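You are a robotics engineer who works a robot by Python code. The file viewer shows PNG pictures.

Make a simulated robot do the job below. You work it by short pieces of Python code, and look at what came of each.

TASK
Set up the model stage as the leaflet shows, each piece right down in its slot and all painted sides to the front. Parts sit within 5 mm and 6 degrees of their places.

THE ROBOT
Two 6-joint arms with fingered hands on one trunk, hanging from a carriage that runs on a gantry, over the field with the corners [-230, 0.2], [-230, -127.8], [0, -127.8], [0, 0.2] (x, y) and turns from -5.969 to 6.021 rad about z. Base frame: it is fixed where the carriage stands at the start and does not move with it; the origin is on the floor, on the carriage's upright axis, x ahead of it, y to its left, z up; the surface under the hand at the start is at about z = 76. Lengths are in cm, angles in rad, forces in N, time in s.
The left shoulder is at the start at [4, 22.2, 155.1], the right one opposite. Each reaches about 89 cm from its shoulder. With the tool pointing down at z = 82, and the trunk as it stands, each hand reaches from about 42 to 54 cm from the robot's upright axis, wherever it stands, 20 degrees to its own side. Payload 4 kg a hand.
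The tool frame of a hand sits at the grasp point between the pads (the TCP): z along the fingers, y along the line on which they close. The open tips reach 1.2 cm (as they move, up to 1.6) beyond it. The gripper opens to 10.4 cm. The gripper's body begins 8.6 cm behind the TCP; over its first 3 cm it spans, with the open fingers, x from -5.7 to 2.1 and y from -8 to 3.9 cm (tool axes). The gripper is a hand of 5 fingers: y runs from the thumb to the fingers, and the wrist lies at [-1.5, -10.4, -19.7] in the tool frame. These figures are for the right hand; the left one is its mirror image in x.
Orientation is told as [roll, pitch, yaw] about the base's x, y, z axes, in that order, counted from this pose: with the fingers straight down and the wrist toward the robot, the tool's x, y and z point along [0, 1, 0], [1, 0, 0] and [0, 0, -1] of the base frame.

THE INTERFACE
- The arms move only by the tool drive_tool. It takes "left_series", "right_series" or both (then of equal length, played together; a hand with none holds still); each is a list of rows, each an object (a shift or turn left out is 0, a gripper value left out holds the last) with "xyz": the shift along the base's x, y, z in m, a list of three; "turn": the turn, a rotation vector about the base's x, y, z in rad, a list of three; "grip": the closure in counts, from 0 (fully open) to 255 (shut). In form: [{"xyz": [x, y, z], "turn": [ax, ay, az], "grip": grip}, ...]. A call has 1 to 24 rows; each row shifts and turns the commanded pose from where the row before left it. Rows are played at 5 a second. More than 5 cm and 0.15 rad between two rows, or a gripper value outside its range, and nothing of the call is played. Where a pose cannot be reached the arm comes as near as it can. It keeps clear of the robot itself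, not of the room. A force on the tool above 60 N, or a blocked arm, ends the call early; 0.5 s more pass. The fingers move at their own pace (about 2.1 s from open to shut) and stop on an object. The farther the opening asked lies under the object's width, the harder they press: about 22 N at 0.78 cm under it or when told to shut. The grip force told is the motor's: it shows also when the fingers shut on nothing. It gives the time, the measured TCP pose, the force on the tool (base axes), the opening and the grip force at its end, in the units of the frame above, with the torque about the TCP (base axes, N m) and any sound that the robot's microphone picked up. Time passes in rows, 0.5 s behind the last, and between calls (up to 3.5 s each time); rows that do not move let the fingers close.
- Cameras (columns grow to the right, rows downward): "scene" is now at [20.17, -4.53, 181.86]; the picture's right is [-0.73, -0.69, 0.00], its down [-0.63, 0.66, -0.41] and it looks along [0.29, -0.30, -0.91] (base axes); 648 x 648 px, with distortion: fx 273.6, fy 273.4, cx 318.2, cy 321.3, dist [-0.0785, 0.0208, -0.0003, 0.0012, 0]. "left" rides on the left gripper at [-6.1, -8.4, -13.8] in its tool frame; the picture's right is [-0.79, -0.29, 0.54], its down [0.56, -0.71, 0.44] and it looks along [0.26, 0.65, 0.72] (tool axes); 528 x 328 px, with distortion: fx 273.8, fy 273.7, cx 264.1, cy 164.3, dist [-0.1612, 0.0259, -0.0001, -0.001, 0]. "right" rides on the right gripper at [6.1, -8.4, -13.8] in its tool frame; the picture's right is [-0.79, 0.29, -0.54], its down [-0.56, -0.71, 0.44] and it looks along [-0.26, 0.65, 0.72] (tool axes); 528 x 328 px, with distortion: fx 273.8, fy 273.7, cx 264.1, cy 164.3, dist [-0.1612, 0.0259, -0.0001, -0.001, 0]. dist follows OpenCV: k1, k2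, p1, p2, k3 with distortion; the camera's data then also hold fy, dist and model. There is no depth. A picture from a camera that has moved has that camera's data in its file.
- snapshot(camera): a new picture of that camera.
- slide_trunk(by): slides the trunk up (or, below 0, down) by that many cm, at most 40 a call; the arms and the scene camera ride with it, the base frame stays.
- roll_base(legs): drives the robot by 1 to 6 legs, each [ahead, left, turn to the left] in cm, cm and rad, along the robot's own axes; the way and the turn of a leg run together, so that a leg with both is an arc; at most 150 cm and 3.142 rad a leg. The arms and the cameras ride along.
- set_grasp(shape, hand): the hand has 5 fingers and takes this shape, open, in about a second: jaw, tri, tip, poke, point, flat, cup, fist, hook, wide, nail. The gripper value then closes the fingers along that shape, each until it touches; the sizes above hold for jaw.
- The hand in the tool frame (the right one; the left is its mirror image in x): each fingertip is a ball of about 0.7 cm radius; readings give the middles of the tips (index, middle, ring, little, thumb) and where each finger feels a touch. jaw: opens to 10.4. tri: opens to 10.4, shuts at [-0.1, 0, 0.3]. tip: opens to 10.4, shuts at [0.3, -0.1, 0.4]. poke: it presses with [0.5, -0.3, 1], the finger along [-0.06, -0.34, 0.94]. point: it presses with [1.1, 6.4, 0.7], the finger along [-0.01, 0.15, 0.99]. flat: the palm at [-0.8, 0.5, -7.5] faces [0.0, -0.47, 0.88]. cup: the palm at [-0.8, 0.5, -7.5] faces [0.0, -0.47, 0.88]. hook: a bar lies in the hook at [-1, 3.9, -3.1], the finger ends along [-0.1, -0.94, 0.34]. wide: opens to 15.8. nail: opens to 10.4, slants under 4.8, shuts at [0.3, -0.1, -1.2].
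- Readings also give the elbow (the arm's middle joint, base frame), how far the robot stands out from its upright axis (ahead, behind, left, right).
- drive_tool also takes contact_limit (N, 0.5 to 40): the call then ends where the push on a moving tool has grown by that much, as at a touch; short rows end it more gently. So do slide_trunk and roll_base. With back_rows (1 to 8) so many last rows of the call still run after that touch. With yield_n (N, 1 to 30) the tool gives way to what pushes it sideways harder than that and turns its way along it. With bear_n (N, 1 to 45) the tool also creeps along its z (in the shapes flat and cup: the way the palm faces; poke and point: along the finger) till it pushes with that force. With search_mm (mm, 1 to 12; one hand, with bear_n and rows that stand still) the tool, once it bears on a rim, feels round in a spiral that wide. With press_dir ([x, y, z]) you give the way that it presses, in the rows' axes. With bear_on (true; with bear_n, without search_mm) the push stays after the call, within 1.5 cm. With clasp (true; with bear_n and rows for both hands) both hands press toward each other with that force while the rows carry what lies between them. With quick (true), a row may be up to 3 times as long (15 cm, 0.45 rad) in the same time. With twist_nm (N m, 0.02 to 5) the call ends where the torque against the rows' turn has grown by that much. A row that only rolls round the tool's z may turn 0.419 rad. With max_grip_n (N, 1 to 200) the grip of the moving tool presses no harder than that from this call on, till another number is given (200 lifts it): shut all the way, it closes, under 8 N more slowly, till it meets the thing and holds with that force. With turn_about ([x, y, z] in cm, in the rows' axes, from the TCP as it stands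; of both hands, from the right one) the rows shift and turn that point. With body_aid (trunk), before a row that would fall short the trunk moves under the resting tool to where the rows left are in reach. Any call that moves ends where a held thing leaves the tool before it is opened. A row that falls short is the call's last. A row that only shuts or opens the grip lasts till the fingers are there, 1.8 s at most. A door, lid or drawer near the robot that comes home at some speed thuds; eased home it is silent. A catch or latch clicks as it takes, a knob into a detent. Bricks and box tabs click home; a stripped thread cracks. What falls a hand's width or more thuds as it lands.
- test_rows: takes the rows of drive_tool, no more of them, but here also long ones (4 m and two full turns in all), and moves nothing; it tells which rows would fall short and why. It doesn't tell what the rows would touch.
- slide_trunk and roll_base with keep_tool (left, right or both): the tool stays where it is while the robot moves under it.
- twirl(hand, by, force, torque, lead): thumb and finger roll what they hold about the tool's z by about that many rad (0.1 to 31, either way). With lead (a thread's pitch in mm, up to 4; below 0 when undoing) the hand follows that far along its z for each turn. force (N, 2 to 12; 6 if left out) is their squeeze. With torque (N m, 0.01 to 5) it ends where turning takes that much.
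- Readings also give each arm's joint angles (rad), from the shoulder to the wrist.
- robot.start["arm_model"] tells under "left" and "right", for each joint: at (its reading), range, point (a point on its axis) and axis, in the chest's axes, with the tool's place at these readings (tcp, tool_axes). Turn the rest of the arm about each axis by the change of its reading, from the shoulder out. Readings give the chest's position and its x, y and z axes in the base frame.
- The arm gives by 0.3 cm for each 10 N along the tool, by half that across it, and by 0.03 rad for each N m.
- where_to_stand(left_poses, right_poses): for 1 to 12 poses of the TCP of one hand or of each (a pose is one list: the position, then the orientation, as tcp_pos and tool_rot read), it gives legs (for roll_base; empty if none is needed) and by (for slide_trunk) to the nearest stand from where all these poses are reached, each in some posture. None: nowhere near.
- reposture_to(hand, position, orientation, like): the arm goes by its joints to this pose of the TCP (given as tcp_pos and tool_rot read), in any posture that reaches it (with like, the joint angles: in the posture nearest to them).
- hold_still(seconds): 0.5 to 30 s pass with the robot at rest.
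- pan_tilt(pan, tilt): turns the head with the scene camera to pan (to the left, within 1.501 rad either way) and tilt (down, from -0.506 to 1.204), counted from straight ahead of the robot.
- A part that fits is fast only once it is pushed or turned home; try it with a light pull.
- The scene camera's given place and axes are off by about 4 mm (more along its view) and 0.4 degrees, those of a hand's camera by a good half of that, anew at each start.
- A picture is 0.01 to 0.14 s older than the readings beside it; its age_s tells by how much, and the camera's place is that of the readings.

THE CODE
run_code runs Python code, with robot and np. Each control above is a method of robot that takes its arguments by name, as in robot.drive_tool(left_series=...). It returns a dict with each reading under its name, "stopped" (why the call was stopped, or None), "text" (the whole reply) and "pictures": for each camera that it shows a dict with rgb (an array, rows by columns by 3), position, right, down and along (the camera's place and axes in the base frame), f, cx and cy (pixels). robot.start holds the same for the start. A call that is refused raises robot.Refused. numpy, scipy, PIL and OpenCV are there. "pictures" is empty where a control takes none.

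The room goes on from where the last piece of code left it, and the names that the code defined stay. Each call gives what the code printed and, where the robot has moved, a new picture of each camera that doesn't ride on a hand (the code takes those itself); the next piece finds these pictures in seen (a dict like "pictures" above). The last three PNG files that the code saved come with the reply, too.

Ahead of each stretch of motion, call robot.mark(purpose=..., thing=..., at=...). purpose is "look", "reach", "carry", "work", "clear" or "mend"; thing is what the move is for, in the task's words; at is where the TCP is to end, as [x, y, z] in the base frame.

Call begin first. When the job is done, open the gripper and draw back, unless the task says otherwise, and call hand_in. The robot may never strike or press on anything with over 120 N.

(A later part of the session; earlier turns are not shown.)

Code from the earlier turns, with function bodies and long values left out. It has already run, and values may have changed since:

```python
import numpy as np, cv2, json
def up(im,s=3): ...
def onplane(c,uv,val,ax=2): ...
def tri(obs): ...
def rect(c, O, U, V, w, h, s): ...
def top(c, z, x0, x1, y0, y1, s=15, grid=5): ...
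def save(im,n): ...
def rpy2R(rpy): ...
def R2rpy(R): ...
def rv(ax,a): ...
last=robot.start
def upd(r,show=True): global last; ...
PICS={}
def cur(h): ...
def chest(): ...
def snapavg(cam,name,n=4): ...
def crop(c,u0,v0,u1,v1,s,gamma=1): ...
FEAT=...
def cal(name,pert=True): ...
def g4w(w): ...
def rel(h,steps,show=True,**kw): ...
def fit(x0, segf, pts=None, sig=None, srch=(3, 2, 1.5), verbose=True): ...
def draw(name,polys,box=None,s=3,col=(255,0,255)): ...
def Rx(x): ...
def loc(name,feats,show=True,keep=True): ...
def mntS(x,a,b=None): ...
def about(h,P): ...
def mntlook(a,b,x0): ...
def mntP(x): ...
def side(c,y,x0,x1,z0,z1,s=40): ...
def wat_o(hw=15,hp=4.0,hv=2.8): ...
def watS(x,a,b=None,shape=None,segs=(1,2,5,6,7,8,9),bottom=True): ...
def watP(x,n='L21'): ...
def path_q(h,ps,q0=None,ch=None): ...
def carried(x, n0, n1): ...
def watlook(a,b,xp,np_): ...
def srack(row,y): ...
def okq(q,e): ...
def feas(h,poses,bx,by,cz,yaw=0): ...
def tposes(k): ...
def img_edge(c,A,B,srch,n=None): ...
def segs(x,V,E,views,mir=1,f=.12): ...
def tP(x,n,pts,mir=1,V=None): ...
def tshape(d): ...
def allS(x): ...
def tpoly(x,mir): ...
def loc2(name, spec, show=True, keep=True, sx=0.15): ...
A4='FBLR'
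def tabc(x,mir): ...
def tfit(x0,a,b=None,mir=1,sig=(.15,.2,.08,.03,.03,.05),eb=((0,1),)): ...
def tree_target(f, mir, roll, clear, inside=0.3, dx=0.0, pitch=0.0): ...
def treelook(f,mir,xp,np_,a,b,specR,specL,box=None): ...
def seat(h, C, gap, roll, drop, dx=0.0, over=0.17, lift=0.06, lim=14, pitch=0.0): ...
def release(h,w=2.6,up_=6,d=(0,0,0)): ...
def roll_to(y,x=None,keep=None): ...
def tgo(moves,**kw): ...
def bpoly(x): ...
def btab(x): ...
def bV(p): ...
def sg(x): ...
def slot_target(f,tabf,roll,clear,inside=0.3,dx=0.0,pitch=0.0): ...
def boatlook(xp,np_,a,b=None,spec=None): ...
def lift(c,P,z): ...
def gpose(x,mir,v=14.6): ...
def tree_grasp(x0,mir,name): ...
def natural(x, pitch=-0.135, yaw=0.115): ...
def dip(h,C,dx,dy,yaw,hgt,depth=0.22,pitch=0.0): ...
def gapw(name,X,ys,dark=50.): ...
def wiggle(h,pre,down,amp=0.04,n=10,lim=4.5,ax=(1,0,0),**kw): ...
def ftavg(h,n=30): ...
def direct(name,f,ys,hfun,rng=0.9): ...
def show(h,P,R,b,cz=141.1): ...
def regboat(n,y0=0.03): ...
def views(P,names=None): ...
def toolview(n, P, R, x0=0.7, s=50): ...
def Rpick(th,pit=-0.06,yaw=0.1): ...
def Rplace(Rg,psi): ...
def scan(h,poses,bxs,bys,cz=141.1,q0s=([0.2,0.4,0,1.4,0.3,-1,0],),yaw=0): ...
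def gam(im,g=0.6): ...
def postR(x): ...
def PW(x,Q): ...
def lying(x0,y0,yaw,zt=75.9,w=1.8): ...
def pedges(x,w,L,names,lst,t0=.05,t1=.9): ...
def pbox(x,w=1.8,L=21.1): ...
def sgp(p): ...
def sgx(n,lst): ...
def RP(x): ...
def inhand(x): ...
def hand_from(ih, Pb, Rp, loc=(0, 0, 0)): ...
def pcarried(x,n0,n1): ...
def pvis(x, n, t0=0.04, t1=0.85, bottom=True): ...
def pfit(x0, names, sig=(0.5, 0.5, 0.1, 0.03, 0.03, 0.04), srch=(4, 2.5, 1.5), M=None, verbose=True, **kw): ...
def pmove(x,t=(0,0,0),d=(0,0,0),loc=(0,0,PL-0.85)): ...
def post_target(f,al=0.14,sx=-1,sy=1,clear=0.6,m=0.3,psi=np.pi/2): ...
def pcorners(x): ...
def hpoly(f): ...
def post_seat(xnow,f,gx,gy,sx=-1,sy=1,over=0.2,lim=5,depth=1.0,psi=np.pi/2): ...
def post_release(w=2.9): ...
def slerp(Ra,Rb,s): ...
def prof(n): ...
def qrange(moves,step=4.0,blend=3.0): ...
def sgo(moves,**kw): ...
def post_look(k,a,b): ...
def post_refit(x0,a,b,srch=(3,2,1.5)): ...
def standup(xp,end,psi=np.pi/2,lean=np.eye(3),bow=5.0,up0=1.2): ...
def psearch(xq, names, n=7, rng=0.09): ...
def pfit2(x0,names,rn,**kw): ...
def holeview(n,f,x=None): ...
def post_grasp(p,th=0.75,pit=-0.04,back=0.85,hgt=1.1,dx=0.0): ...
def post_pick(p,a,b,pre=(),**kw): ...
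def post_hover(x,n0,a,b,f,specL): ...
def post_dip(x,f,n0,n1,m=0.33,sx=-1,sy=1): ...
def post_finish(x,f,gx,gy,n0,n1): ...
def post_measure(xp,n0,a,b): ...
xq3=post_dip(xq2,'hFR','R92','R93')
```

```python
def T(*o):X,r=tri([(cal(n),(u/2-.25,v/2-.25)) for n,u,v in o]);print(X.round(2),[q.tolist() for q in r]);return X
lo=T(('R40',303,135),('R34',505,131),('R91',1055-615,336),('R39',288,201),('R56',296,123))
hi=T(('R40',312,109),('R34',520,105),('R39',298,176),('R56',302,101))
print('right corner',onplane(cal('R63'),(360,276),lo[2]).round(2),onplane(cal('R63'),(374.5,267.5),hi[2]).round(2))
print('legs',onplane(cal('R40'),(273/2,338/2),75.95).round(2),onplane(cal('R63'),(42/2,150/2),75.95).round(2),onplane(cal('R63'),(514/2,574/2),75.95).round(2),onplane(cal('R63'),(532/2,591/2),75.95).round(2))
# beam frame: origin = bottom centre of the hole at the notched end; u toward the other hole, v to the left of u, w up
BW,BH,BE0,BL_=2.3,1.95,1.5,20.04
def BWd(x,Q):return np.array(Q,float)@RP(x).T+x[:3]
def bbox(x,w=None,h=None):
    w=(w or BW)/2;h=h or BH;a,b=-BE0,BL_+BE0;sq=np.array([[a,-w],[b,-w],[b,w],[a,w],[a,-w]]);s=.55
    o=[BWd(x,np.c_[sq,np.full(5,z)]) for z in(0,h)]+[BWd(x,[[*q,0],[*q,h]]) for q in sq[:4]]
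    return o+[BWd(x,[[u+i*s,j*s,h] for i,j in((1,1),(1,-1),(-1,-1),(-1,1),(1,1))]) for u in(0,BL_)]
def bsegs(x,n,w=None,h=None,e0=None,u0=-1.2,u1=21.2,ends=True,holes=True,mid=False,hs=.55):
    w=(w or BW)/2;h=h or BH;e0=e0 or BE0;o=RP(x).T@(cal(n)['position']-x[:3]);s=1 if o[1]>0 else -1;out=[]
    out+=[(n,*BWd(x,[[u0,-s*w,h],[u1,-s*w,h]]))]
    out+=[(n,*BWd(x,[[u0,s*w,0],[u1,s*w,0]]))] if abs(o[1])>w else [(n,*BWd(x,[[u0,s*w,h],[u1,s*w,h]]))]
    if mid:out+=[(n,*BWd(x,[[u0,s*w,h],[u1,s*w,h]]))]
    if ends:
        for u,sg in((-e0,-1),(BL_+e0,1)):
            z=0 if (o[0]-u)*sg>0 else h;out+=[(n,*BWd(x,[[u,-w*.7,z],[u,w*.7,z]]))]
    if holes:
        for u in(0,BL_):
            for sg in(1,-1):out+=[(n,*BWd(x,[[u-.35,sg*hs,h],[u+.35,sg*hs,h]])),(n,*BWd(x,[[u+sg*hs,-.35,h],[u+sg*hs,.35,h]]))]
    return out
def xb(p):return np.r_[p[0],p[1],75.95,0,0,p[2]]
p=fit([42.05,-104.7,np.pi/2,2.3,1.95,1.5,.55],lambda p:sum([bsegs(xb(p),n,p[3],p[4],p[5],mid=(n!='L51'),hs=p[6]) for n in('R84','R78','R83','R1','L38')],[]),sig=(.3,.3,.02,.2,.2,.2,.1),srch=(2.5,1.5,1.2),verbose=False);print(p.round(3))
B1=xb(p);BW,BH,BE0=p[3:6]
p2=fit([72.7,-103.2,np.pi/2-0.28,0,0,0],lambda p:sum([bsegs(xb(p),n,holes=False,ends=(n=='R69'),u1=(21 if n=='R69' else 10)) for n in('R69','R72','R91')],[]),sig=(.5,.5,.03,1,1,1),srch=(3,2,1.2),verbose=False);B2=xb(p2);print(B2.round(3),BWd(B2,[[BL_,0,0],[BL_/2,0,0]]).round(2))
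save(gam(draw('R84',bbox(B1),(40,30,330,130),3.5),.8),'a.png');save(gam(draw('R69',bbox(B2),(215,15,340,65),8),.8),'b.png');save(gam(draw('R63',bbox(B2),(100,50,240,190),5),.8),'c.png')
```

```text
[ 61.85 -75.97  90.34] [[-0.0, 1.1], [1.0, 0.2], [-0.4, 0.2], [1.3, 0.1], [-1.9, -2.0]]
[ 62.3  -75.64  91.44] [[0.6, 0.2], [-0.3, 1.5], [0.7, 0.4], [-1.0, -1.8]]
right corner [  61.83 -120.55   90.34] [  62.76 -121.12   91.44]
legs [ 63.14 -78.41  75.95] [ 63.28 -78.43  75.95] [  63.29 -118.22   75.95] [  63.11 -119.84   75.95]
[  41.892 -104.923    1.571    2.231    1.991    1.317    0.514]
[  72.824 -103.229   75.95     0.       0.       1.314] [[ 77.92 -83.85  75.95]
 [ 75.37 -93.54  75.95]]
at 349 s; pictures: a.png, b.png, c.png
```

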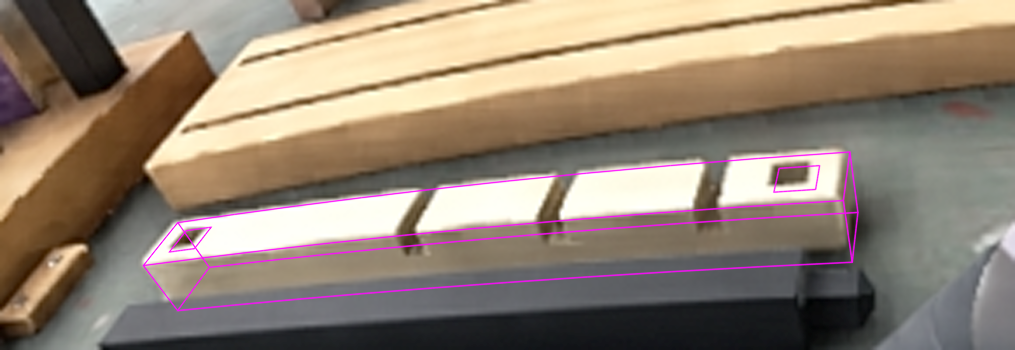

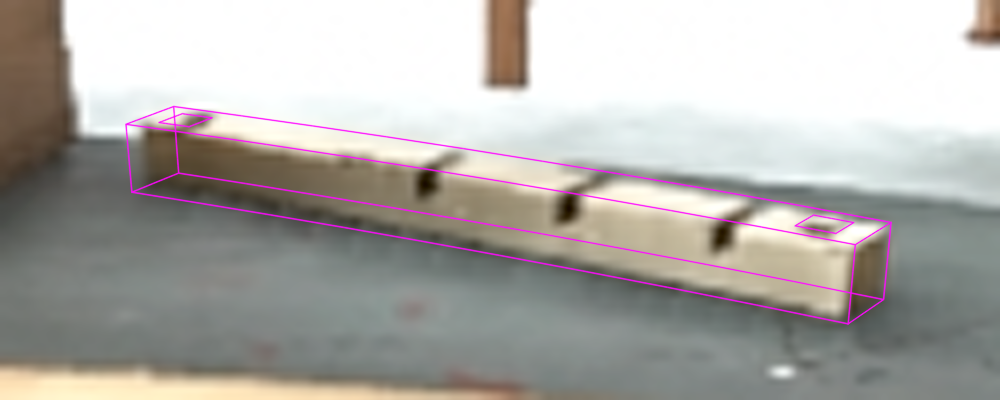

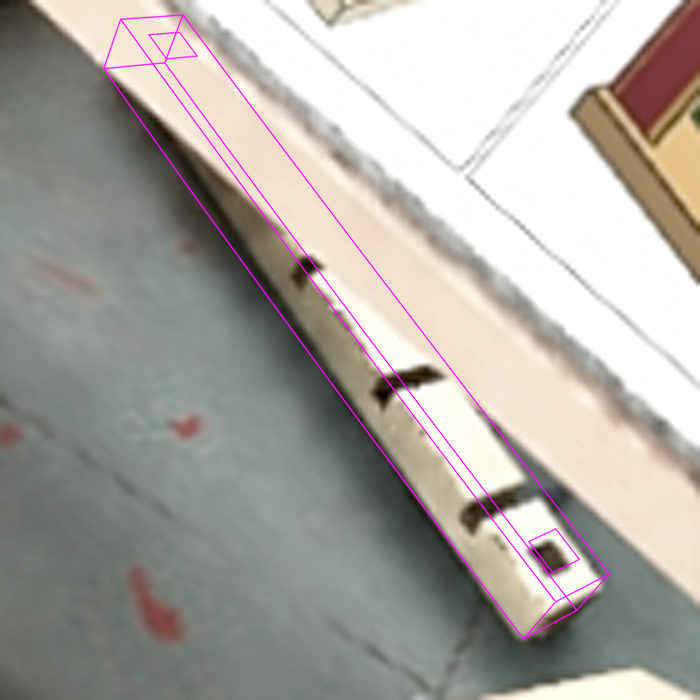

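```python
BE0=1.38
for th in(0,0.25):
    Rg=rv([1,0,0],th)@rpy2R([0,-0.1,0.1]);Rp=rv([0,0,1],-np.pi/2)@Rg
    print('th',th);scan('right',[((42,-95,77.1),Rg)],(-12,-6),(-65,-58))
    scan('right',[((42.8,-37.84,99.2),Rp),((42.8,-37.84,103),Rp)],(-12,-6,0),(0,-6))
TN={k:np.array([*FEAT['h'+k][:2],99.0]) for k in('BL','FL','BR','FR')}
for k in TN:print(k,[v for v in views(TN[k]) if (v[1][0]=='R' and int(v[1][1:])>=83) or (v[1][0]=='L' and int(v[1][1:])>=46)])
save(gam(np.rot90(np.array(up(PICS['R95']['rgb'],2))).copy(),.7),'a.png');save(gam(up(PICS['L54']['rgb'],2),.7),'b.png')
```

```text
th 0
(-12, -65) OK [0.19, 0.08, 1.1, 0.26, -0.56, -0.25]
(-12, -58) OK [0.23, 0.22, 1.03, 0.5, -0.56, -0.4]
(-6, -65) OK [-0.0, 0.1, 1.33, 0.25, -0.59, -0.21]
(-6, -58) OK [0.02, 0.25, 1.28, 0.47, -0.58, -0.31]
(-12, 0) OK [0.45, -0.03, 1.28, -0.77, -1.63, 1.39] [0.48, -0.03, 1.36, -0.78, -1.71, 1.32]
(-12, -6) OK [0.45, -0.16, 1.27, -0.89, -1.65, 1.43] [0.48, -0.16, 1.35, -0.9, -1.72, 1.35]
(-6, 0) OK [0.28, -0.03, 1.54, -0.78, -1.69, 1.33] [0.32, -0.03, 1.62, -0.79, -1.77, 1.25]
(-6, -6) -- [0.28, -0.19, 1.52, -0.93, -1.68, 1.35] [0.32, -0.2, 1.59, -0.95, -1.75, 1.26]
(0, 0) -- [0.12, -0.04, 1.76, -0.79, -1.72, 1.28] [0.16, -0.04, 1.83, -0.81, -1.81, 1.2]
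(0, -6) -- [0.12, -0.22, 1.74, -0.97, -1.68, 1.28] [0.16, -0.24, 1.81, -1.0, -1.75, 1.19]
th 0.25
(-12, -65) OK [0.22, 0.19, 1.06, 0.75, -0.62, -0.44]
(-12, -58) OK [0.3, 0.32, 0.92, 1.01, -0.64, -0.64]
(-6, -65) OK [0.02, 0.21, 1.31, 0.72, -0.63, -0.36]
(-6, -58) OK [0.06, 0.36, 1.2, 0.97, -0.63, -0.5]
(-12, 0) OK [0.31, -0.03, 1.45, -0.78, -1.47, 1.54] [0.35, -0.03, 1.53, -0.77, -1.55, 1.46]
(-12, -6) -- [0.31, -0.17, 1.43, -0.92, -1.47, 1.56] [0.34, -0.19, 1.51, -0.93, -1.54, 1.48]
(-6, 0) OK [0.15, -0.04, 1.68, -0.78, -1.51, 1.49] [0.19, -0.04, 1.76, -0.78, -1.59, 1.41]
(-6, -6) -- [0.15, -0.21, 1.66, -0.95, -1.48, 1.5] [0.18, -0.23, 1.74, -0.96, -1.55, 1.4]
(0, 0) OK [-0.02, -0.04, 1.88, -0.78, -1.52, 1.46] [0.02, -0.05, 1.96, -0.79, -1.61, 1.37]
(0, -6) -- [-0.02, -0.25, 1.85, -0.98, -1.46, 1.45] [0.02, -0.28, 1.93, -1.0, -1.53, 1.34]
BL [(38.3, 'R87'), (38.4, 'R86'), (55.7, 'R92'), (56.0, 'R94'), (59.9, 'R95'), (61.7, 'L49'), (83.1, 'R85'), (83.1, 'R91')]
FL [(18.7, 'R87'), (19.0, 'R86'), (44.2, 'R93'), (44.5, 'R92'), (48.6, 'R95'), (51.4, 'L49')]
BR [(38.3, 'R93'), (38.6, 'R92'), (41.8, 'R95'), (53.9, 'R91'), (54.6, 'R85'), (60.8, 'L54'), (60.9, 'L53'), (91.2, 'L49')]
FR [(18.7, 'R93'), (19.1, 'R92'), (28.9, 'L50'), (28.9, 'L51'), (28.9, 'L52'), (29.4, 'L46'), (29.4, 'L47'), (29.5, 'L48'), (42.5, 'R85'), (42.6, 'R91'), (50.4, 'L53'), (50.4, 'L54'), (84.5, 'L49')]
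at 349 s; pictures: a.png, b.png
```

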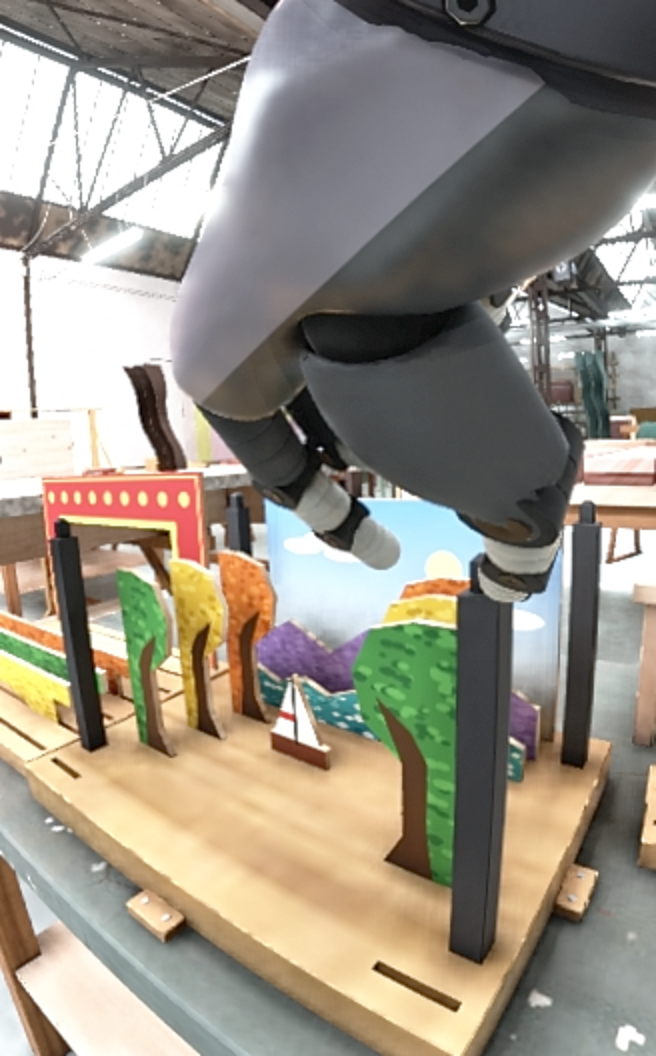

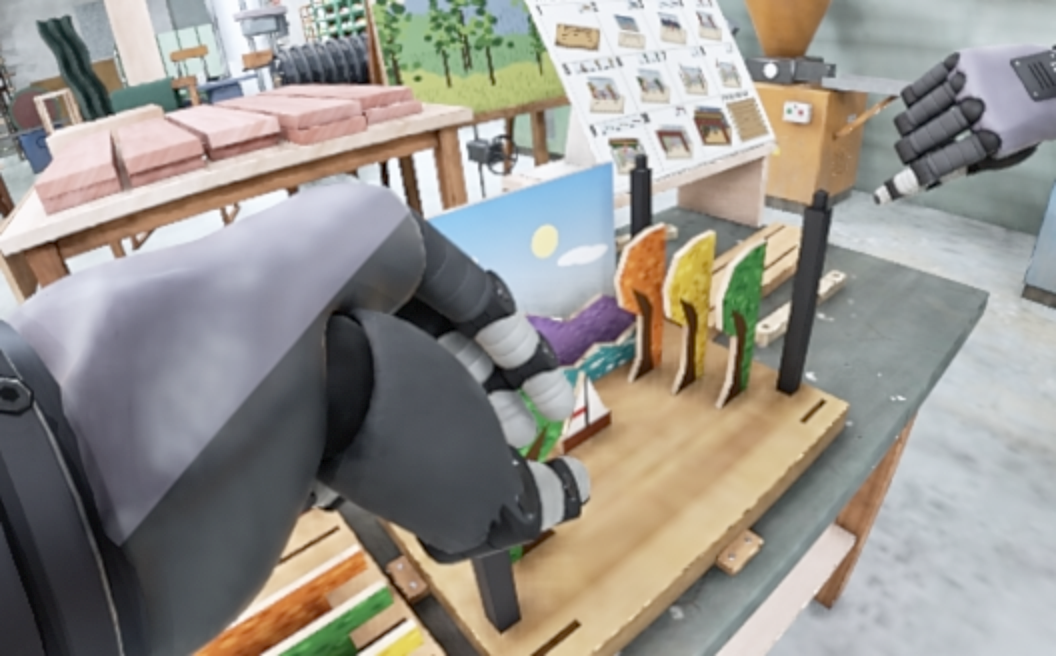

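```python
def beam_grasp(B,u=9.0,th=0.15,pit=-0.08,yaw=0.06,hgt=1.1):
    M=BWd(B,[[u,0,hgt]])[0];R=rv([0,0,1],B[5]-np.pi/2)@rv([1,0,0],th)@rpy2R([0,pit,yaw]);return M-R@np.array([-0.05,0,0.33]),R
B1[:2]=[41.98,-104.75]
Pg,Rg=beam_grasp(B1);c,_=chest();show('right',Pg,Rg,c[:2]);print(Pg)
robot.mark(purpose='reach',thing='first beam',at=Pg.round(1).tolist())
P0,R0=cur('right')
W=[((27.5,-84,99),slerp(R0,Rg,.3)),((36,-93,91),slerp(R0,Rg,.8)),(Pg+[-0.3,0,4.5],Rg)]
print(qrange({'right':W},4.3))
```

```text
[-16.79 -55.36] [ 42.  -95.8  77.4] [ 0.63  0.31  0.    0.42  1.03 -0.54 -0.87] 0.01 False
[ 41.95138251 -95.7513686   77.38247302]
right 13 min [-0.35  0.26  0.    0.94  0.71 -0.92 -1.51] max [ 0.39  0.51  0.    2.26  0.91 -0.7  -0.37] err 0.01
True
at 349 s; pictures: none, as the robot has not moved
```

```python
show('right',Pg,Rg,(-16,-66))
r_=robot.set_grasp(shape='tri',hand='right');upd(r_,False)
roll_to(-66,-16)
P0,R0=cur('right')
W=[((33,-92,94),slerp(R0,Rg,.65)),(Pg+[-1.5,0,8],slerp(R0,Rg,.97)),(Pg+[-0.2,0,4.0],Rg)]
sgo({'right':W},step=4.3,tail=1,grip={'right':g4w(3.6)})
snapavg('right','R96',4);snapavg('left','L55',4)
p=fit([B1[0],B1[1],B1[5],0,0,0],lambda p:sum([bsegs(xb(p),n,mid=True,u0=(10 if n[0]=='R' else -1),holes=True) for n in('R96',)],[]),sig=(.3,.3,.005,1,1,1),srch=(3,1.5,1.2),verbose=False);print(p.round(3))
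save(gam(draw('R96',bbox(xb(p)),None,2),.9),'a.png');save(gam(draw('L55',bbox(xb(p)),None,2),.9),'b.png')
```

```text
(-16, -66) [ 42.  -95.8  77.4] [ 0.36  0.12  0.    0.9   0.5  -0.57 -0.33] 0.0 True
roll t 351.9 None [-15.9, -65.91, 141.13] [1.0, 0.0062, 0.0] L [25.16, -47.22, 102.07] R [27.88, -84.76, 101.21]
right 14 min [-0.3   0.14  0.    1.14  0.39 -0.95 -1.54] max [ 0.28  0.22  0.    2.25  0.89 -0.71 -0.17] err 0.00
 check right n 14 min margin 0.26 max err 0.00 max dq 0.18 q_end [ 0.28  0.14  0.    1.14  0.42 -0.71 -0.21]
t 355.2 stopped=None base [-15.92, -66.0, 0.006] chest [-15.9, -65.94, 141.13]
 left pos [25.16, -47.25, 102.06] rot [-0.597, -0.305, -0.392] F [0.1, 0.2, 1.0] T [-0.03, 0.01, 0.02] w 1.51 gf 0.0
 right pos [41.82, -96.09, 81.33] rot [0.151, -0.092, 0.043] F [-0.6, 0.6, -0.1] T [0.0, -0.03, 0.03] w 3.49 gf 0.1
  right joints allow a turn about the tool's z of: [1.745, -0.873]
  err right [ 0.07 -0.34 -0.05] [ 0.001 -0.004 -0.004] fk [ 0.2  -0.29  0.03]
[  41.855 -104.915    1.569    0.       0.       0.   ]
at 355 s; pictures: scene, a.png, b.png
```

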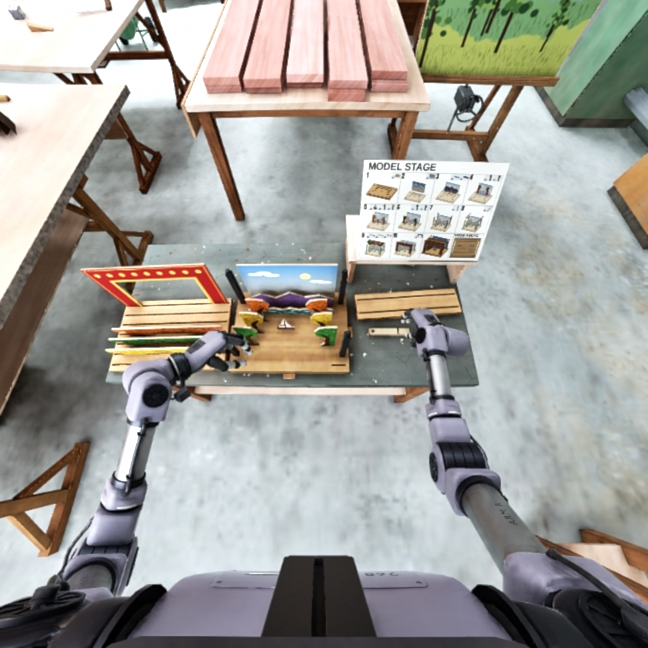

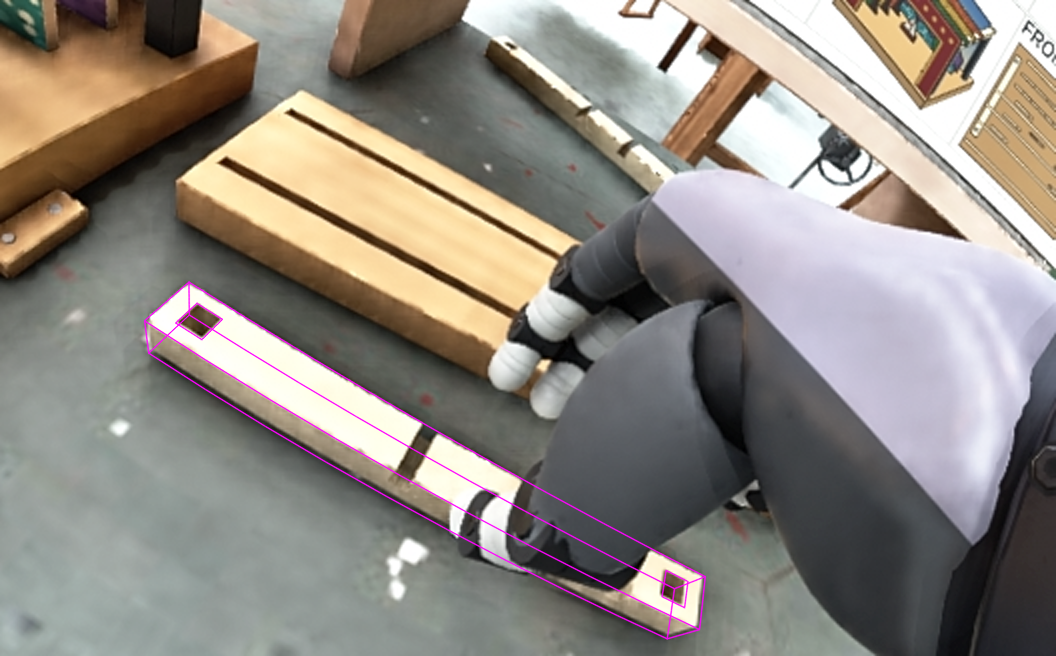

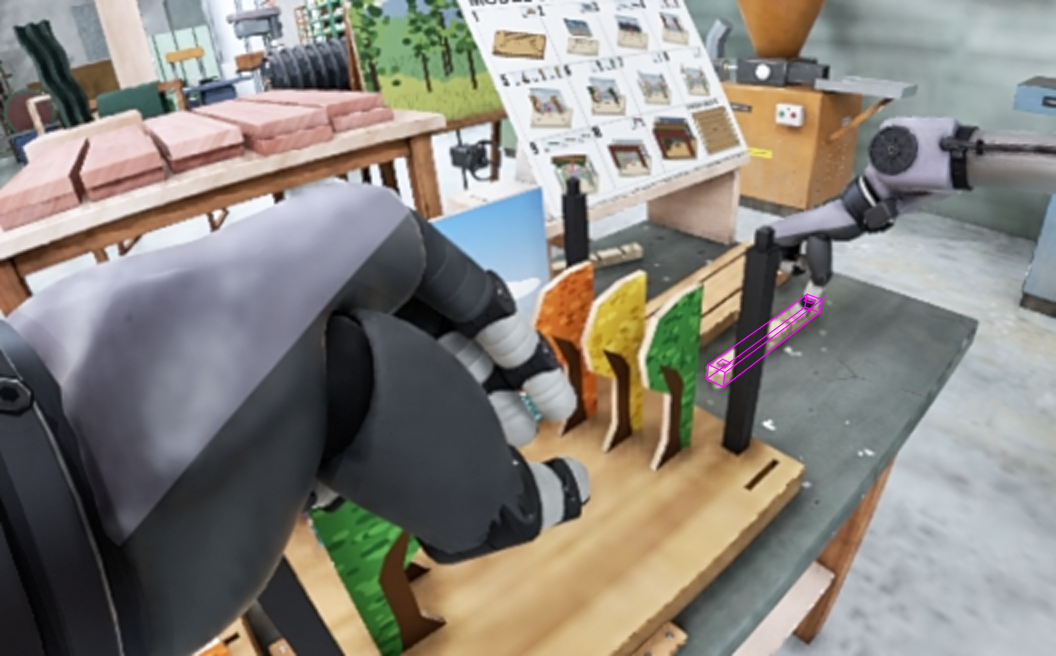

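```python
B1=xb(p);B1[0]+=0.04;Pg,Rg=beam_grasp(B1)
P,R=cur('right');Rp_,Pp_=R,P
def toolview2(n,P,R,x0=0.0,s=25):
    O=P+R@np.array([x0,-24,-28]);im=gam(rect(cal(n),O,R[:,1],R[:,2],32,31,s),.7).copy()
    for y in range(-24,8,2):
        cv2.putText(im,str(y),(int((y+24)*s)-4,12),0,.4,(255,0,255),1)
        for z in range(-28,3,2):cv2.circle(im,(int((y+24)*s),int((z+28)*s)),1,(255,0,255),-1)
    for z in range(-28,3,2):cv2.putText(im,str(z),(2,int((z+28)*s)+4),0,.4,(255,0,255),1)
    return im
save(toolview2('L55',P,R),'b.png')
r_=tgo({'right':[(Pg+[0,0,1.5],Rg),(Pg,Rg)]},step=1.3,blend=0.6,contact_limit=4)
if not r_['stopped']:
    rel('right',[{'g':255},{}]);print(last['right_fingertips'])
    snapavg('right','R97',4)
    xB=fit(B1,lambda x:bsegs(x,'R97',mid=True,u0=11,holes=True),sig=(.4,.2,.08,.05,.01,.04),srch=(5,3,1.5))
    save(gam(draw('R97',bbox(xB),None,2),.9),'a.png')
```

```text
check right n 5 min margin 0.53 max err 0.00 max dq 0.06 q_end [ 0.35  0.13  0.    0.91  0.51 -0.57 -0.33]
t 357.8 stopped=None base [-15.92, -66.0, 0.006] chest [-15.88, -65.95, 141.13]
 left pos [25.19, -47.26, 102.07] rot [-0.597, -0.305, -0.392] F [-0.7, 0.4, -0.2] T [-0.01, 0.0, 0.01] w 1.51 gf 0.2
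 right pos [41.99, -95.72, 77.38] rot [0.149, -0.089, 0.045] F [-0.1, -0.9, 2.0] T [-0.03, 0.06, 0.04] w 3.49 gf 0.1
  right_touch: [None, None, None, None, [-0.56, -2.72, 1.11]]
  right joints allow a turn about the tool's z of: [1.396, -0.524]
  err right [ 0.11  0.2  -0.  ] [-0.001 -0.001 -0.001] fk [0.12 0.12 0.13]
t 359.3 stop=None right [41.76, -95.78, 77.39] [0.148, -0.087, 0.042] F [-0.9, 0.5, 1.8] T [0.01, 0.04, 0.0] w 1.5 gf 21.8
    left_mean force [-0.04, 0.11, -0.13]
    right_mean force [-0.47, -0.26, 2.56]
    right_touch [[0.75, 0.86, 0.36], [-1.02, 0.83, 0.3], None, None, [-0.13, -1.41, 0.37]]
[[0.63, 1.37, 0.49], [-1.03, 1.34, 0.35], [-2.6, -0.73, -5.95], [-4.18, -1.03, -6.5], [-0.01, -1.79, 0.25]]
fit [ 4.20150e+01 -1.04326e+02  7.54350e+01 -9.30000e-02  2.00000e-02
  1.55100e+00] 
 sd [0.14  0.04  0.225 0.004 0.013 0.008]
  res ['R97:12 0.06/0.45', 'R97:12 -0.05/0.06', 'R97:12 0.03/0.09', 'R97:0 0.00/0.00', 'R97:3 -0.40/0.37', 'R97:1 -0.63/0.00', 'R97:0 0.00/0.00', 'R97:0 0.00/0.00', 'R97:0 0.00/0.00', 'R97:1 -1.25/0.00', 'R97:1 0.11/0.00', 'R97:1 -0.75/0.00', 'R97:1 0.86/0.00']
at 359 s; pictures: scene, b.png, a.png
```

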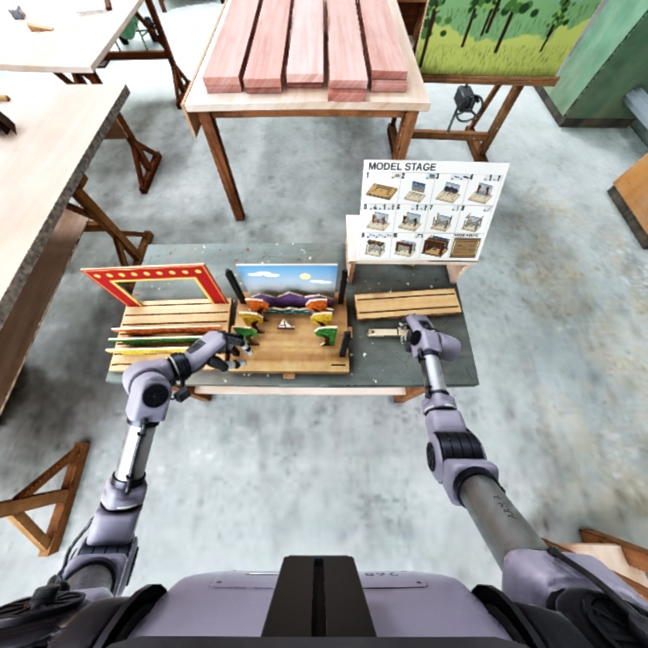

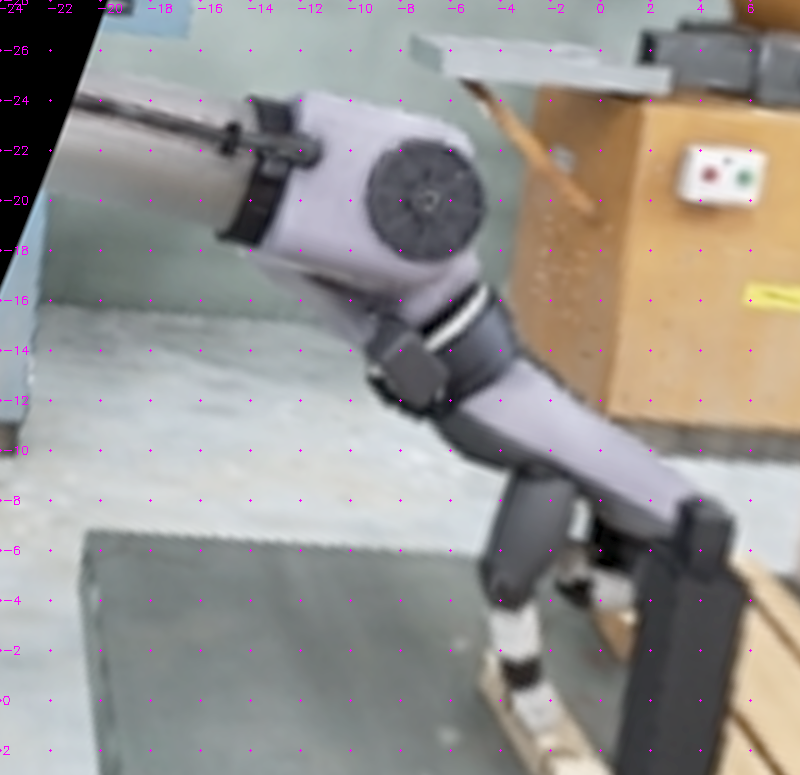

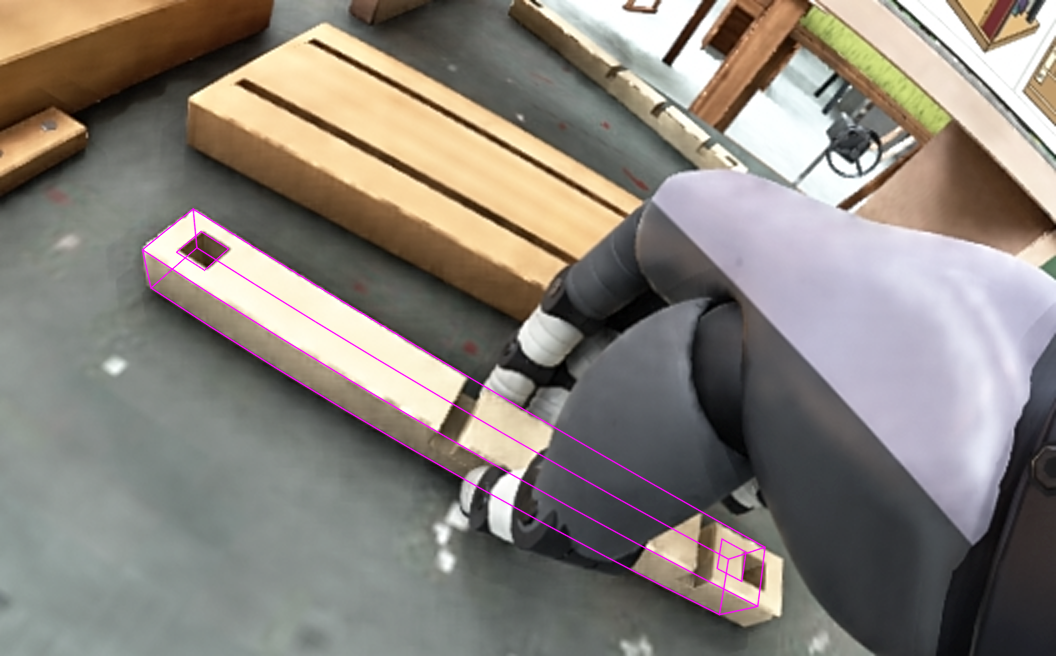

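```python
def bsg(x,n):
    o=bsegs(x,n,mid=True,u0=12,holes=False,ends=False);w=BW/2;h=BH
    s=1 if (RP(x).T@(cal(n)['position']-x[:3]))[1]>0 else -1
    L=[[[-1.2,-s*w,h],[1.2,-s*w,h]],[[-1.2,s*w,0],[1.2,s*w,0]],[[-BE0,-w*.7,h],[-BE0,w*.7,h]],[[BL_+BE0,-w*.7,h],[BL_+BE0,w*.7,h]]]
    for u in(0,BL_):
        for sg in(1,-1):L+=[[[u-.38,sg*.52,h],[u+.38,sg*.52,h]],[[u+sg*.52,-.38,h],[u+sg*.52,.38,h]]]
    return o+[(n,*BWd(x,l)) for l in L]
def bpts(n,pb,pf):return lambda x:[(n,BWd(x,[[BL_,0,BH]])[0],(pb[0]/2-.25,pb[1]/2-.25)),(n,BWd(x,[[0,0,BH]])[0],(pf[0]/2-.25,pf[1]/2-.25))]
xB=fit(B1+[0,0,0.05,-0.05,0,-0.01],lambda x:bsg(x,'R97'),pts=bpts('R97',(203,249),(749,570)),sig=(.4,.2,.15,.05,.015,.04),srch=(3,2,1.3))
save(gam(draw('R97',bbox(xB),(60,90,410,328),3),1.2),'a.png')
```

```text
pts [ 4.16230e+01 -1.04741e+02  7.58760e+01 -6.00000e-02  3.00000e-03
  1.56000e+00] [[-0.0, -0.0], [0.5, -0.1]]
fit [ 4.14720e+01 -1.04447e+02  7.63980e+01 -1.06000e-01  5.80000e-02
  1.52900e+00] 
 sd [0.047 0.066 0.077 0.005 0.008 0.005]
  res ['R97:12 0.65/0.53', 'R97:12 -0.06/0.06', 'R97:12 -0.07/0.15', 'R97:0 0.00/0.00', 'R97:4 -0.22/0.01', 'R97:1 0.03/0.00', 'R97:3 -0.42/0.33', 'R97:1 0.70/0.00', 'R97:0 0.00/0.00', 'R97:1 1.57/0.00', 'R97:1 0.77/0.00', 'R97:1 -0.84/0.00', 'R97:1 -0.12/0.00', 'R97:1 -0.90/0.00', 'R97:1 1.67/0.00']
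at 359 s; pictures: a.png
```

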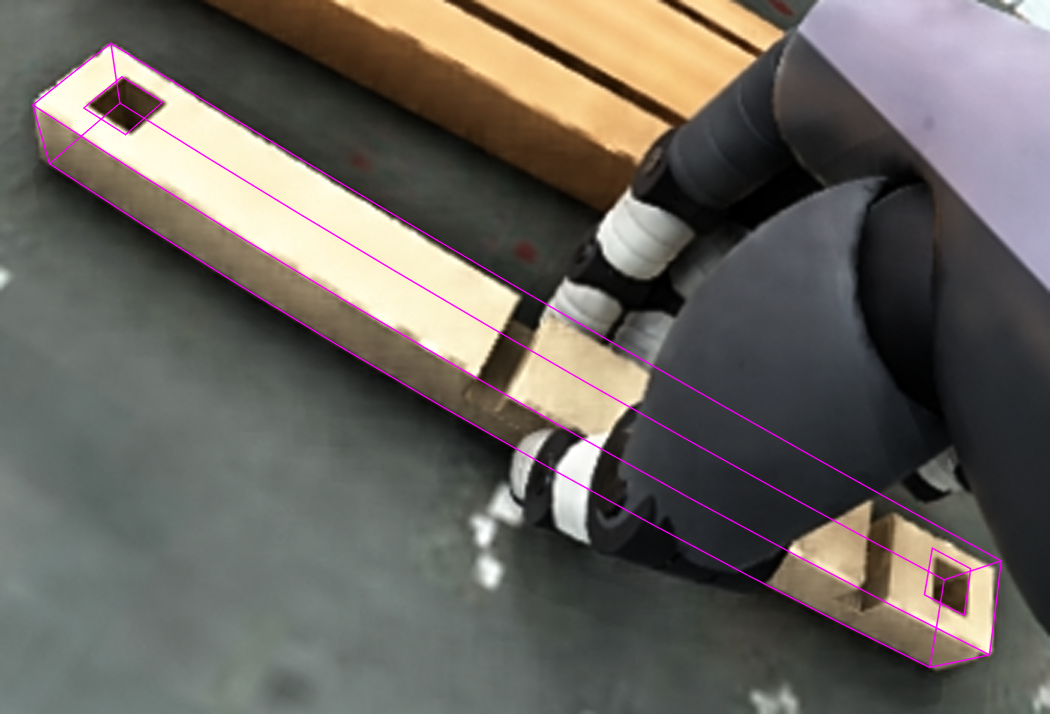

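```python
def bsg(x,n,d=None,front=True,u0=12):
    w,h,e0,hs=d if d is not None else (BW,BH,BE0,BHS);w=w/2
    s=1 if (RP(x).T@(cal(n)['position']-x[:3]))[1]>0 else -1
    L=[[[u0,-s*w,h],[21.1,-s*w,h]],[[u0,s*w,0],[21.1,s*w,0]],[[u0,s*w,h],[21.1,s*w,h]],[[BL_+e0,-w*.7,h],[BL_+e0,w*.7,h]]]
    if front:L+=[[[-1.1,-s*w,h],[1.3,-s*w,h]],[[-1.1,s*w,0],[1.6,s*w,0]],[[-e0,-w*.7,h],[-e0,w*.7,h]]]
    for u in((0,BL_) if front else (BL_,)):
        for sg in(1,-1):L+=[[[u-.38,sg*hs,h],[u+.38,sg*hs,h]],[[u+sg*hs,-.38,h],[u+sg*hs,.38,h]]]
    return [(n,*BWd(x,l)) for l in L]
def sgd(p):
    d=p[:4];o=bsg(np.r_[p[4],p[5],p[6],0,0,p[7]],'R96',d)+bsg(np.r_[p[8:14]],'R97',d)
    for k,n in enumerate(('R89','R90')):o+=bsg(np.r_[p[14+2*k],p[15+2*k],p[6],0,0,1.571],n,d,u0=12)[:4]+[(n,*BWd(np.r_[p[14+2*k],p[15+2*k],p[6],0,0,1.571],l)) for l in([[2.8,d[0]/2,0],[10,d[0]/2,0]],[[2.8,-d[0]/2,d[1]],[6,-d[0]/2,d[1]]],[[2.8,d[0]/2,d[1]],[6,d[0]/2,d[1]]])]
    return o
p=fit([2.15,1.95,1.38,.5, 41.86,-104.9,75.95,1.569, 41.65,-104.75,75.95,-0.06,0.003,1.56, 42.05,-104.85,42.1,-104.85],sgd,sig=[.2,.2,.15,.1, .2,.2,.05,.01, .2,.2,.08,.05,.004,.02, .2,.2,.2,.2],srch=(2.5,1.5,1.2))
save(gam(draw('R97',bbox(p[8:14],p[0],p[1]),(60,90,410,328),3),1.2),'a.png')
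```

```text
fit [ 2.21900e+00  1.56800e+00  1.34700e+00  5.32000e-01  4.18820e+01
 -1.04854e+02  7.62750e+01  1.56900e+00  4.14340e+01 -1.04816e+02
  7.63810e+01 -6.00000e-03  4.00000e-03  1.56000e+00  4.20350e+01
 -1.04938e+02  4.21240e+01 -1.04702e+02] 
 sd [0.007 0.011 0.014 0.009 0.015 0.009 0.023 0.001 0.02  0.022 0.03  0.006
 0.003 0.002 0.016 0.042 0.018 0.047]
  res ['R96:12 0.14/0.10', 'R96:12 -0.06/0.06', 'R96:12 0.01/0.06', 'R96:2 -0.02/0.07', 'R96:3 0.31/0.04', 'R96:4 -0.06/0.04', 'R96:2 0.01/0.02', 'R96:1 -0.66/0.00', 'R96:1 -0.10/0.00', 'R96:1 -0.56/0.00', 'R96:1 0.02/0.00', 'R96:1 -0.77/0.00', 'R96:1 0.11/0.00', 'R96:1 -0.51/0.00', 'R96:1 -0.03/0.00', 'R97:12 0.10/0.10', 'R97:12 -0.06/0.07', 'R97:12 0.04/0.09', 'R97:3 0.01/0.12', 'R97:1 0.42/0.00', 'R97:4 0.02/0.04', 'R97:1 -0.06/0.00', 'R97:1 -0.62/0.00', 'R97:1 0.11/0.00', 'R97:1 -0.63/0.00', 'R97:1 0.18/0.00', 'R97:1 -0.91/0.00', 'R97:1 -0.15/0.00', 'R97:1 -0.81/0.00', 'R97:1 -0.02/0.00', 'R89:10 0.12/0.13', 'R89:10 0.15/0.18', 'R89:10 0.28/0.17', 'R89:2 0.02/0.03', 'R89:11 -0.18/0.16', 'R89:5 -0.27/0.12', 'R89:5 -0.30/0.16', 'R90:10 -0.27/0.10', 'R90:10 0.02/0.09', 'R90:11 0.09/0.21', 'R90:2 -0.02/0.02', 'R90:12 0.11/0.14', 'R90:5 -0.29/0.11', 'R90:5 0.12/0.04']
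at 359 s; pictures: a.png
```

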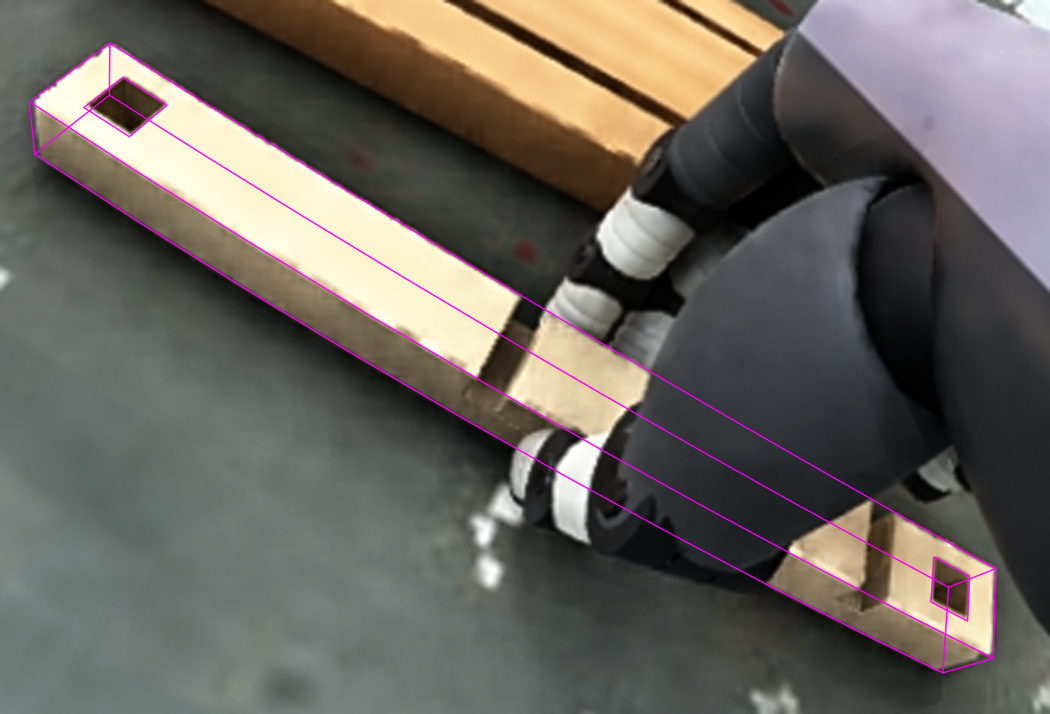

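```python
BW,BH,BE0,BHS=2.2,1.6,1.35,0.52
xB=p[8:14].copy();ih=inhand(xB);print(ih[0])
ZT=98.05
def beam_pose(y,z,x=32.79,pit=0.0,yaw=0.0):return np.r_[x,y,z,0,pit,yaw]
P0,R0=cur('right');Pe,Re=hand_from(ih,(32.79,-103,102.6),np.eye(3));print(Pe,R2rpy(Re))
W=[(P0+[0,0,4],R0),((41,-99,93),slerp(R0,Re,.45)),(Pe,Re)]
robot.mark(purpose='carry',thing='first beam (left)',at=[41.8,-37.8,99.0])
sgo({'right':W},step=4.2)
roll_to(-2,-15)
snapavg('right','R98',6);snapavg('left','L56',6);loc2('L56',{'pL':A4,'pR':A4},show=True)
xc=pcarried(xB,'R97','R98');print(xc)
def tenon(X,Y,z=ZT,s=.49):
    sq=np.array([[1,1],[1,-1],[-1,-1],[-1,1],[1,1]]);return [np.c_[sq*r+[X,Y],np.full(5,zz)] for r,zz in((.9,z),(s,z+1.2),(.2,z+1.5))]
save(gam(draw('R98',bbox(xc)+tenon(*FEAT['hFL'][:2])+tenon(*FEAT['hBL'][:2]),None,2),.9),'a.png');save(gam(draw('L56',bbox(xc)+tenon(*FEAT['hFL'][:2])+tenon(*FEAT['hBL'][:2]),(264,0,528,200),4),.8),'b.png')
```

```text
[-9.05487735 -0.78968867 -0.39593787]
[  41.82449534 -103.23550671  103.64575784] [ 0.15261455 -0.080832   -1.51848669]
right 14 min [ 0.19 -0.03  0.    1.01 -0.74 -1.63 -0.26] max [ 0.5   0.13  0.    1.51  0.45 -0.62  1.45] err 0.01
 check right n 14 min margin 0.37 max err 0.01 max dq 0.25 q_end [ 0.5  -0.03  0.    1.36 -0.74 -1.63  1.45]
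t 362.6 stopped=None base [-15.92, -66.0, 0.006] chest [-15.89, -65.94, 141.13]
 left pos [25.17, -47.24, 102.07] rot [-0.597, -0.305, -0.392] F [0.3, 0.4, 0.4] T [-0.01, 0.0, 0.02] w 1.51 gf 0.0
 right pos [41.81, -103.12, 103.64] rot [0.157, -0.082, -1.517] F [-0.4, -0.4, 0.0] T [-0.02, 0.03, 0.02] w 1.37 gf 21.9
  right_touch: [[0.72, 0.91, 0.41], [-1.04, 0.79, 0.32], None, None, [-0.05, -1.37, 0.31]]
  right joints allow a turn about the tool's z of: [0.873, -3.316]
  err right [-0.01  0.12 -0.01] [-0.001 -0.004  0.002] fk [0.08 0.03 0.03]
roll t 366.2 None [-15.02, -2.38, 141.14] [1.0, 0.0025, -0.0001] L [26.17, 15.88, 102.03] R [42.71, -39.73, 103.71]
L56 off [0.02 0.06 0.01] pLF 0.02 pLB -0.04 pLL 0.08 pLR -0.07 pRF 0.03 pRB -0.01
[ 3.35009526e+01 -3.94108283e+01  1.02601830e+02 -1.30712307e-03
  2.14404692e-04  5.33130577e-04]
at 366 s; pictures: scene, a.png, b.png
```

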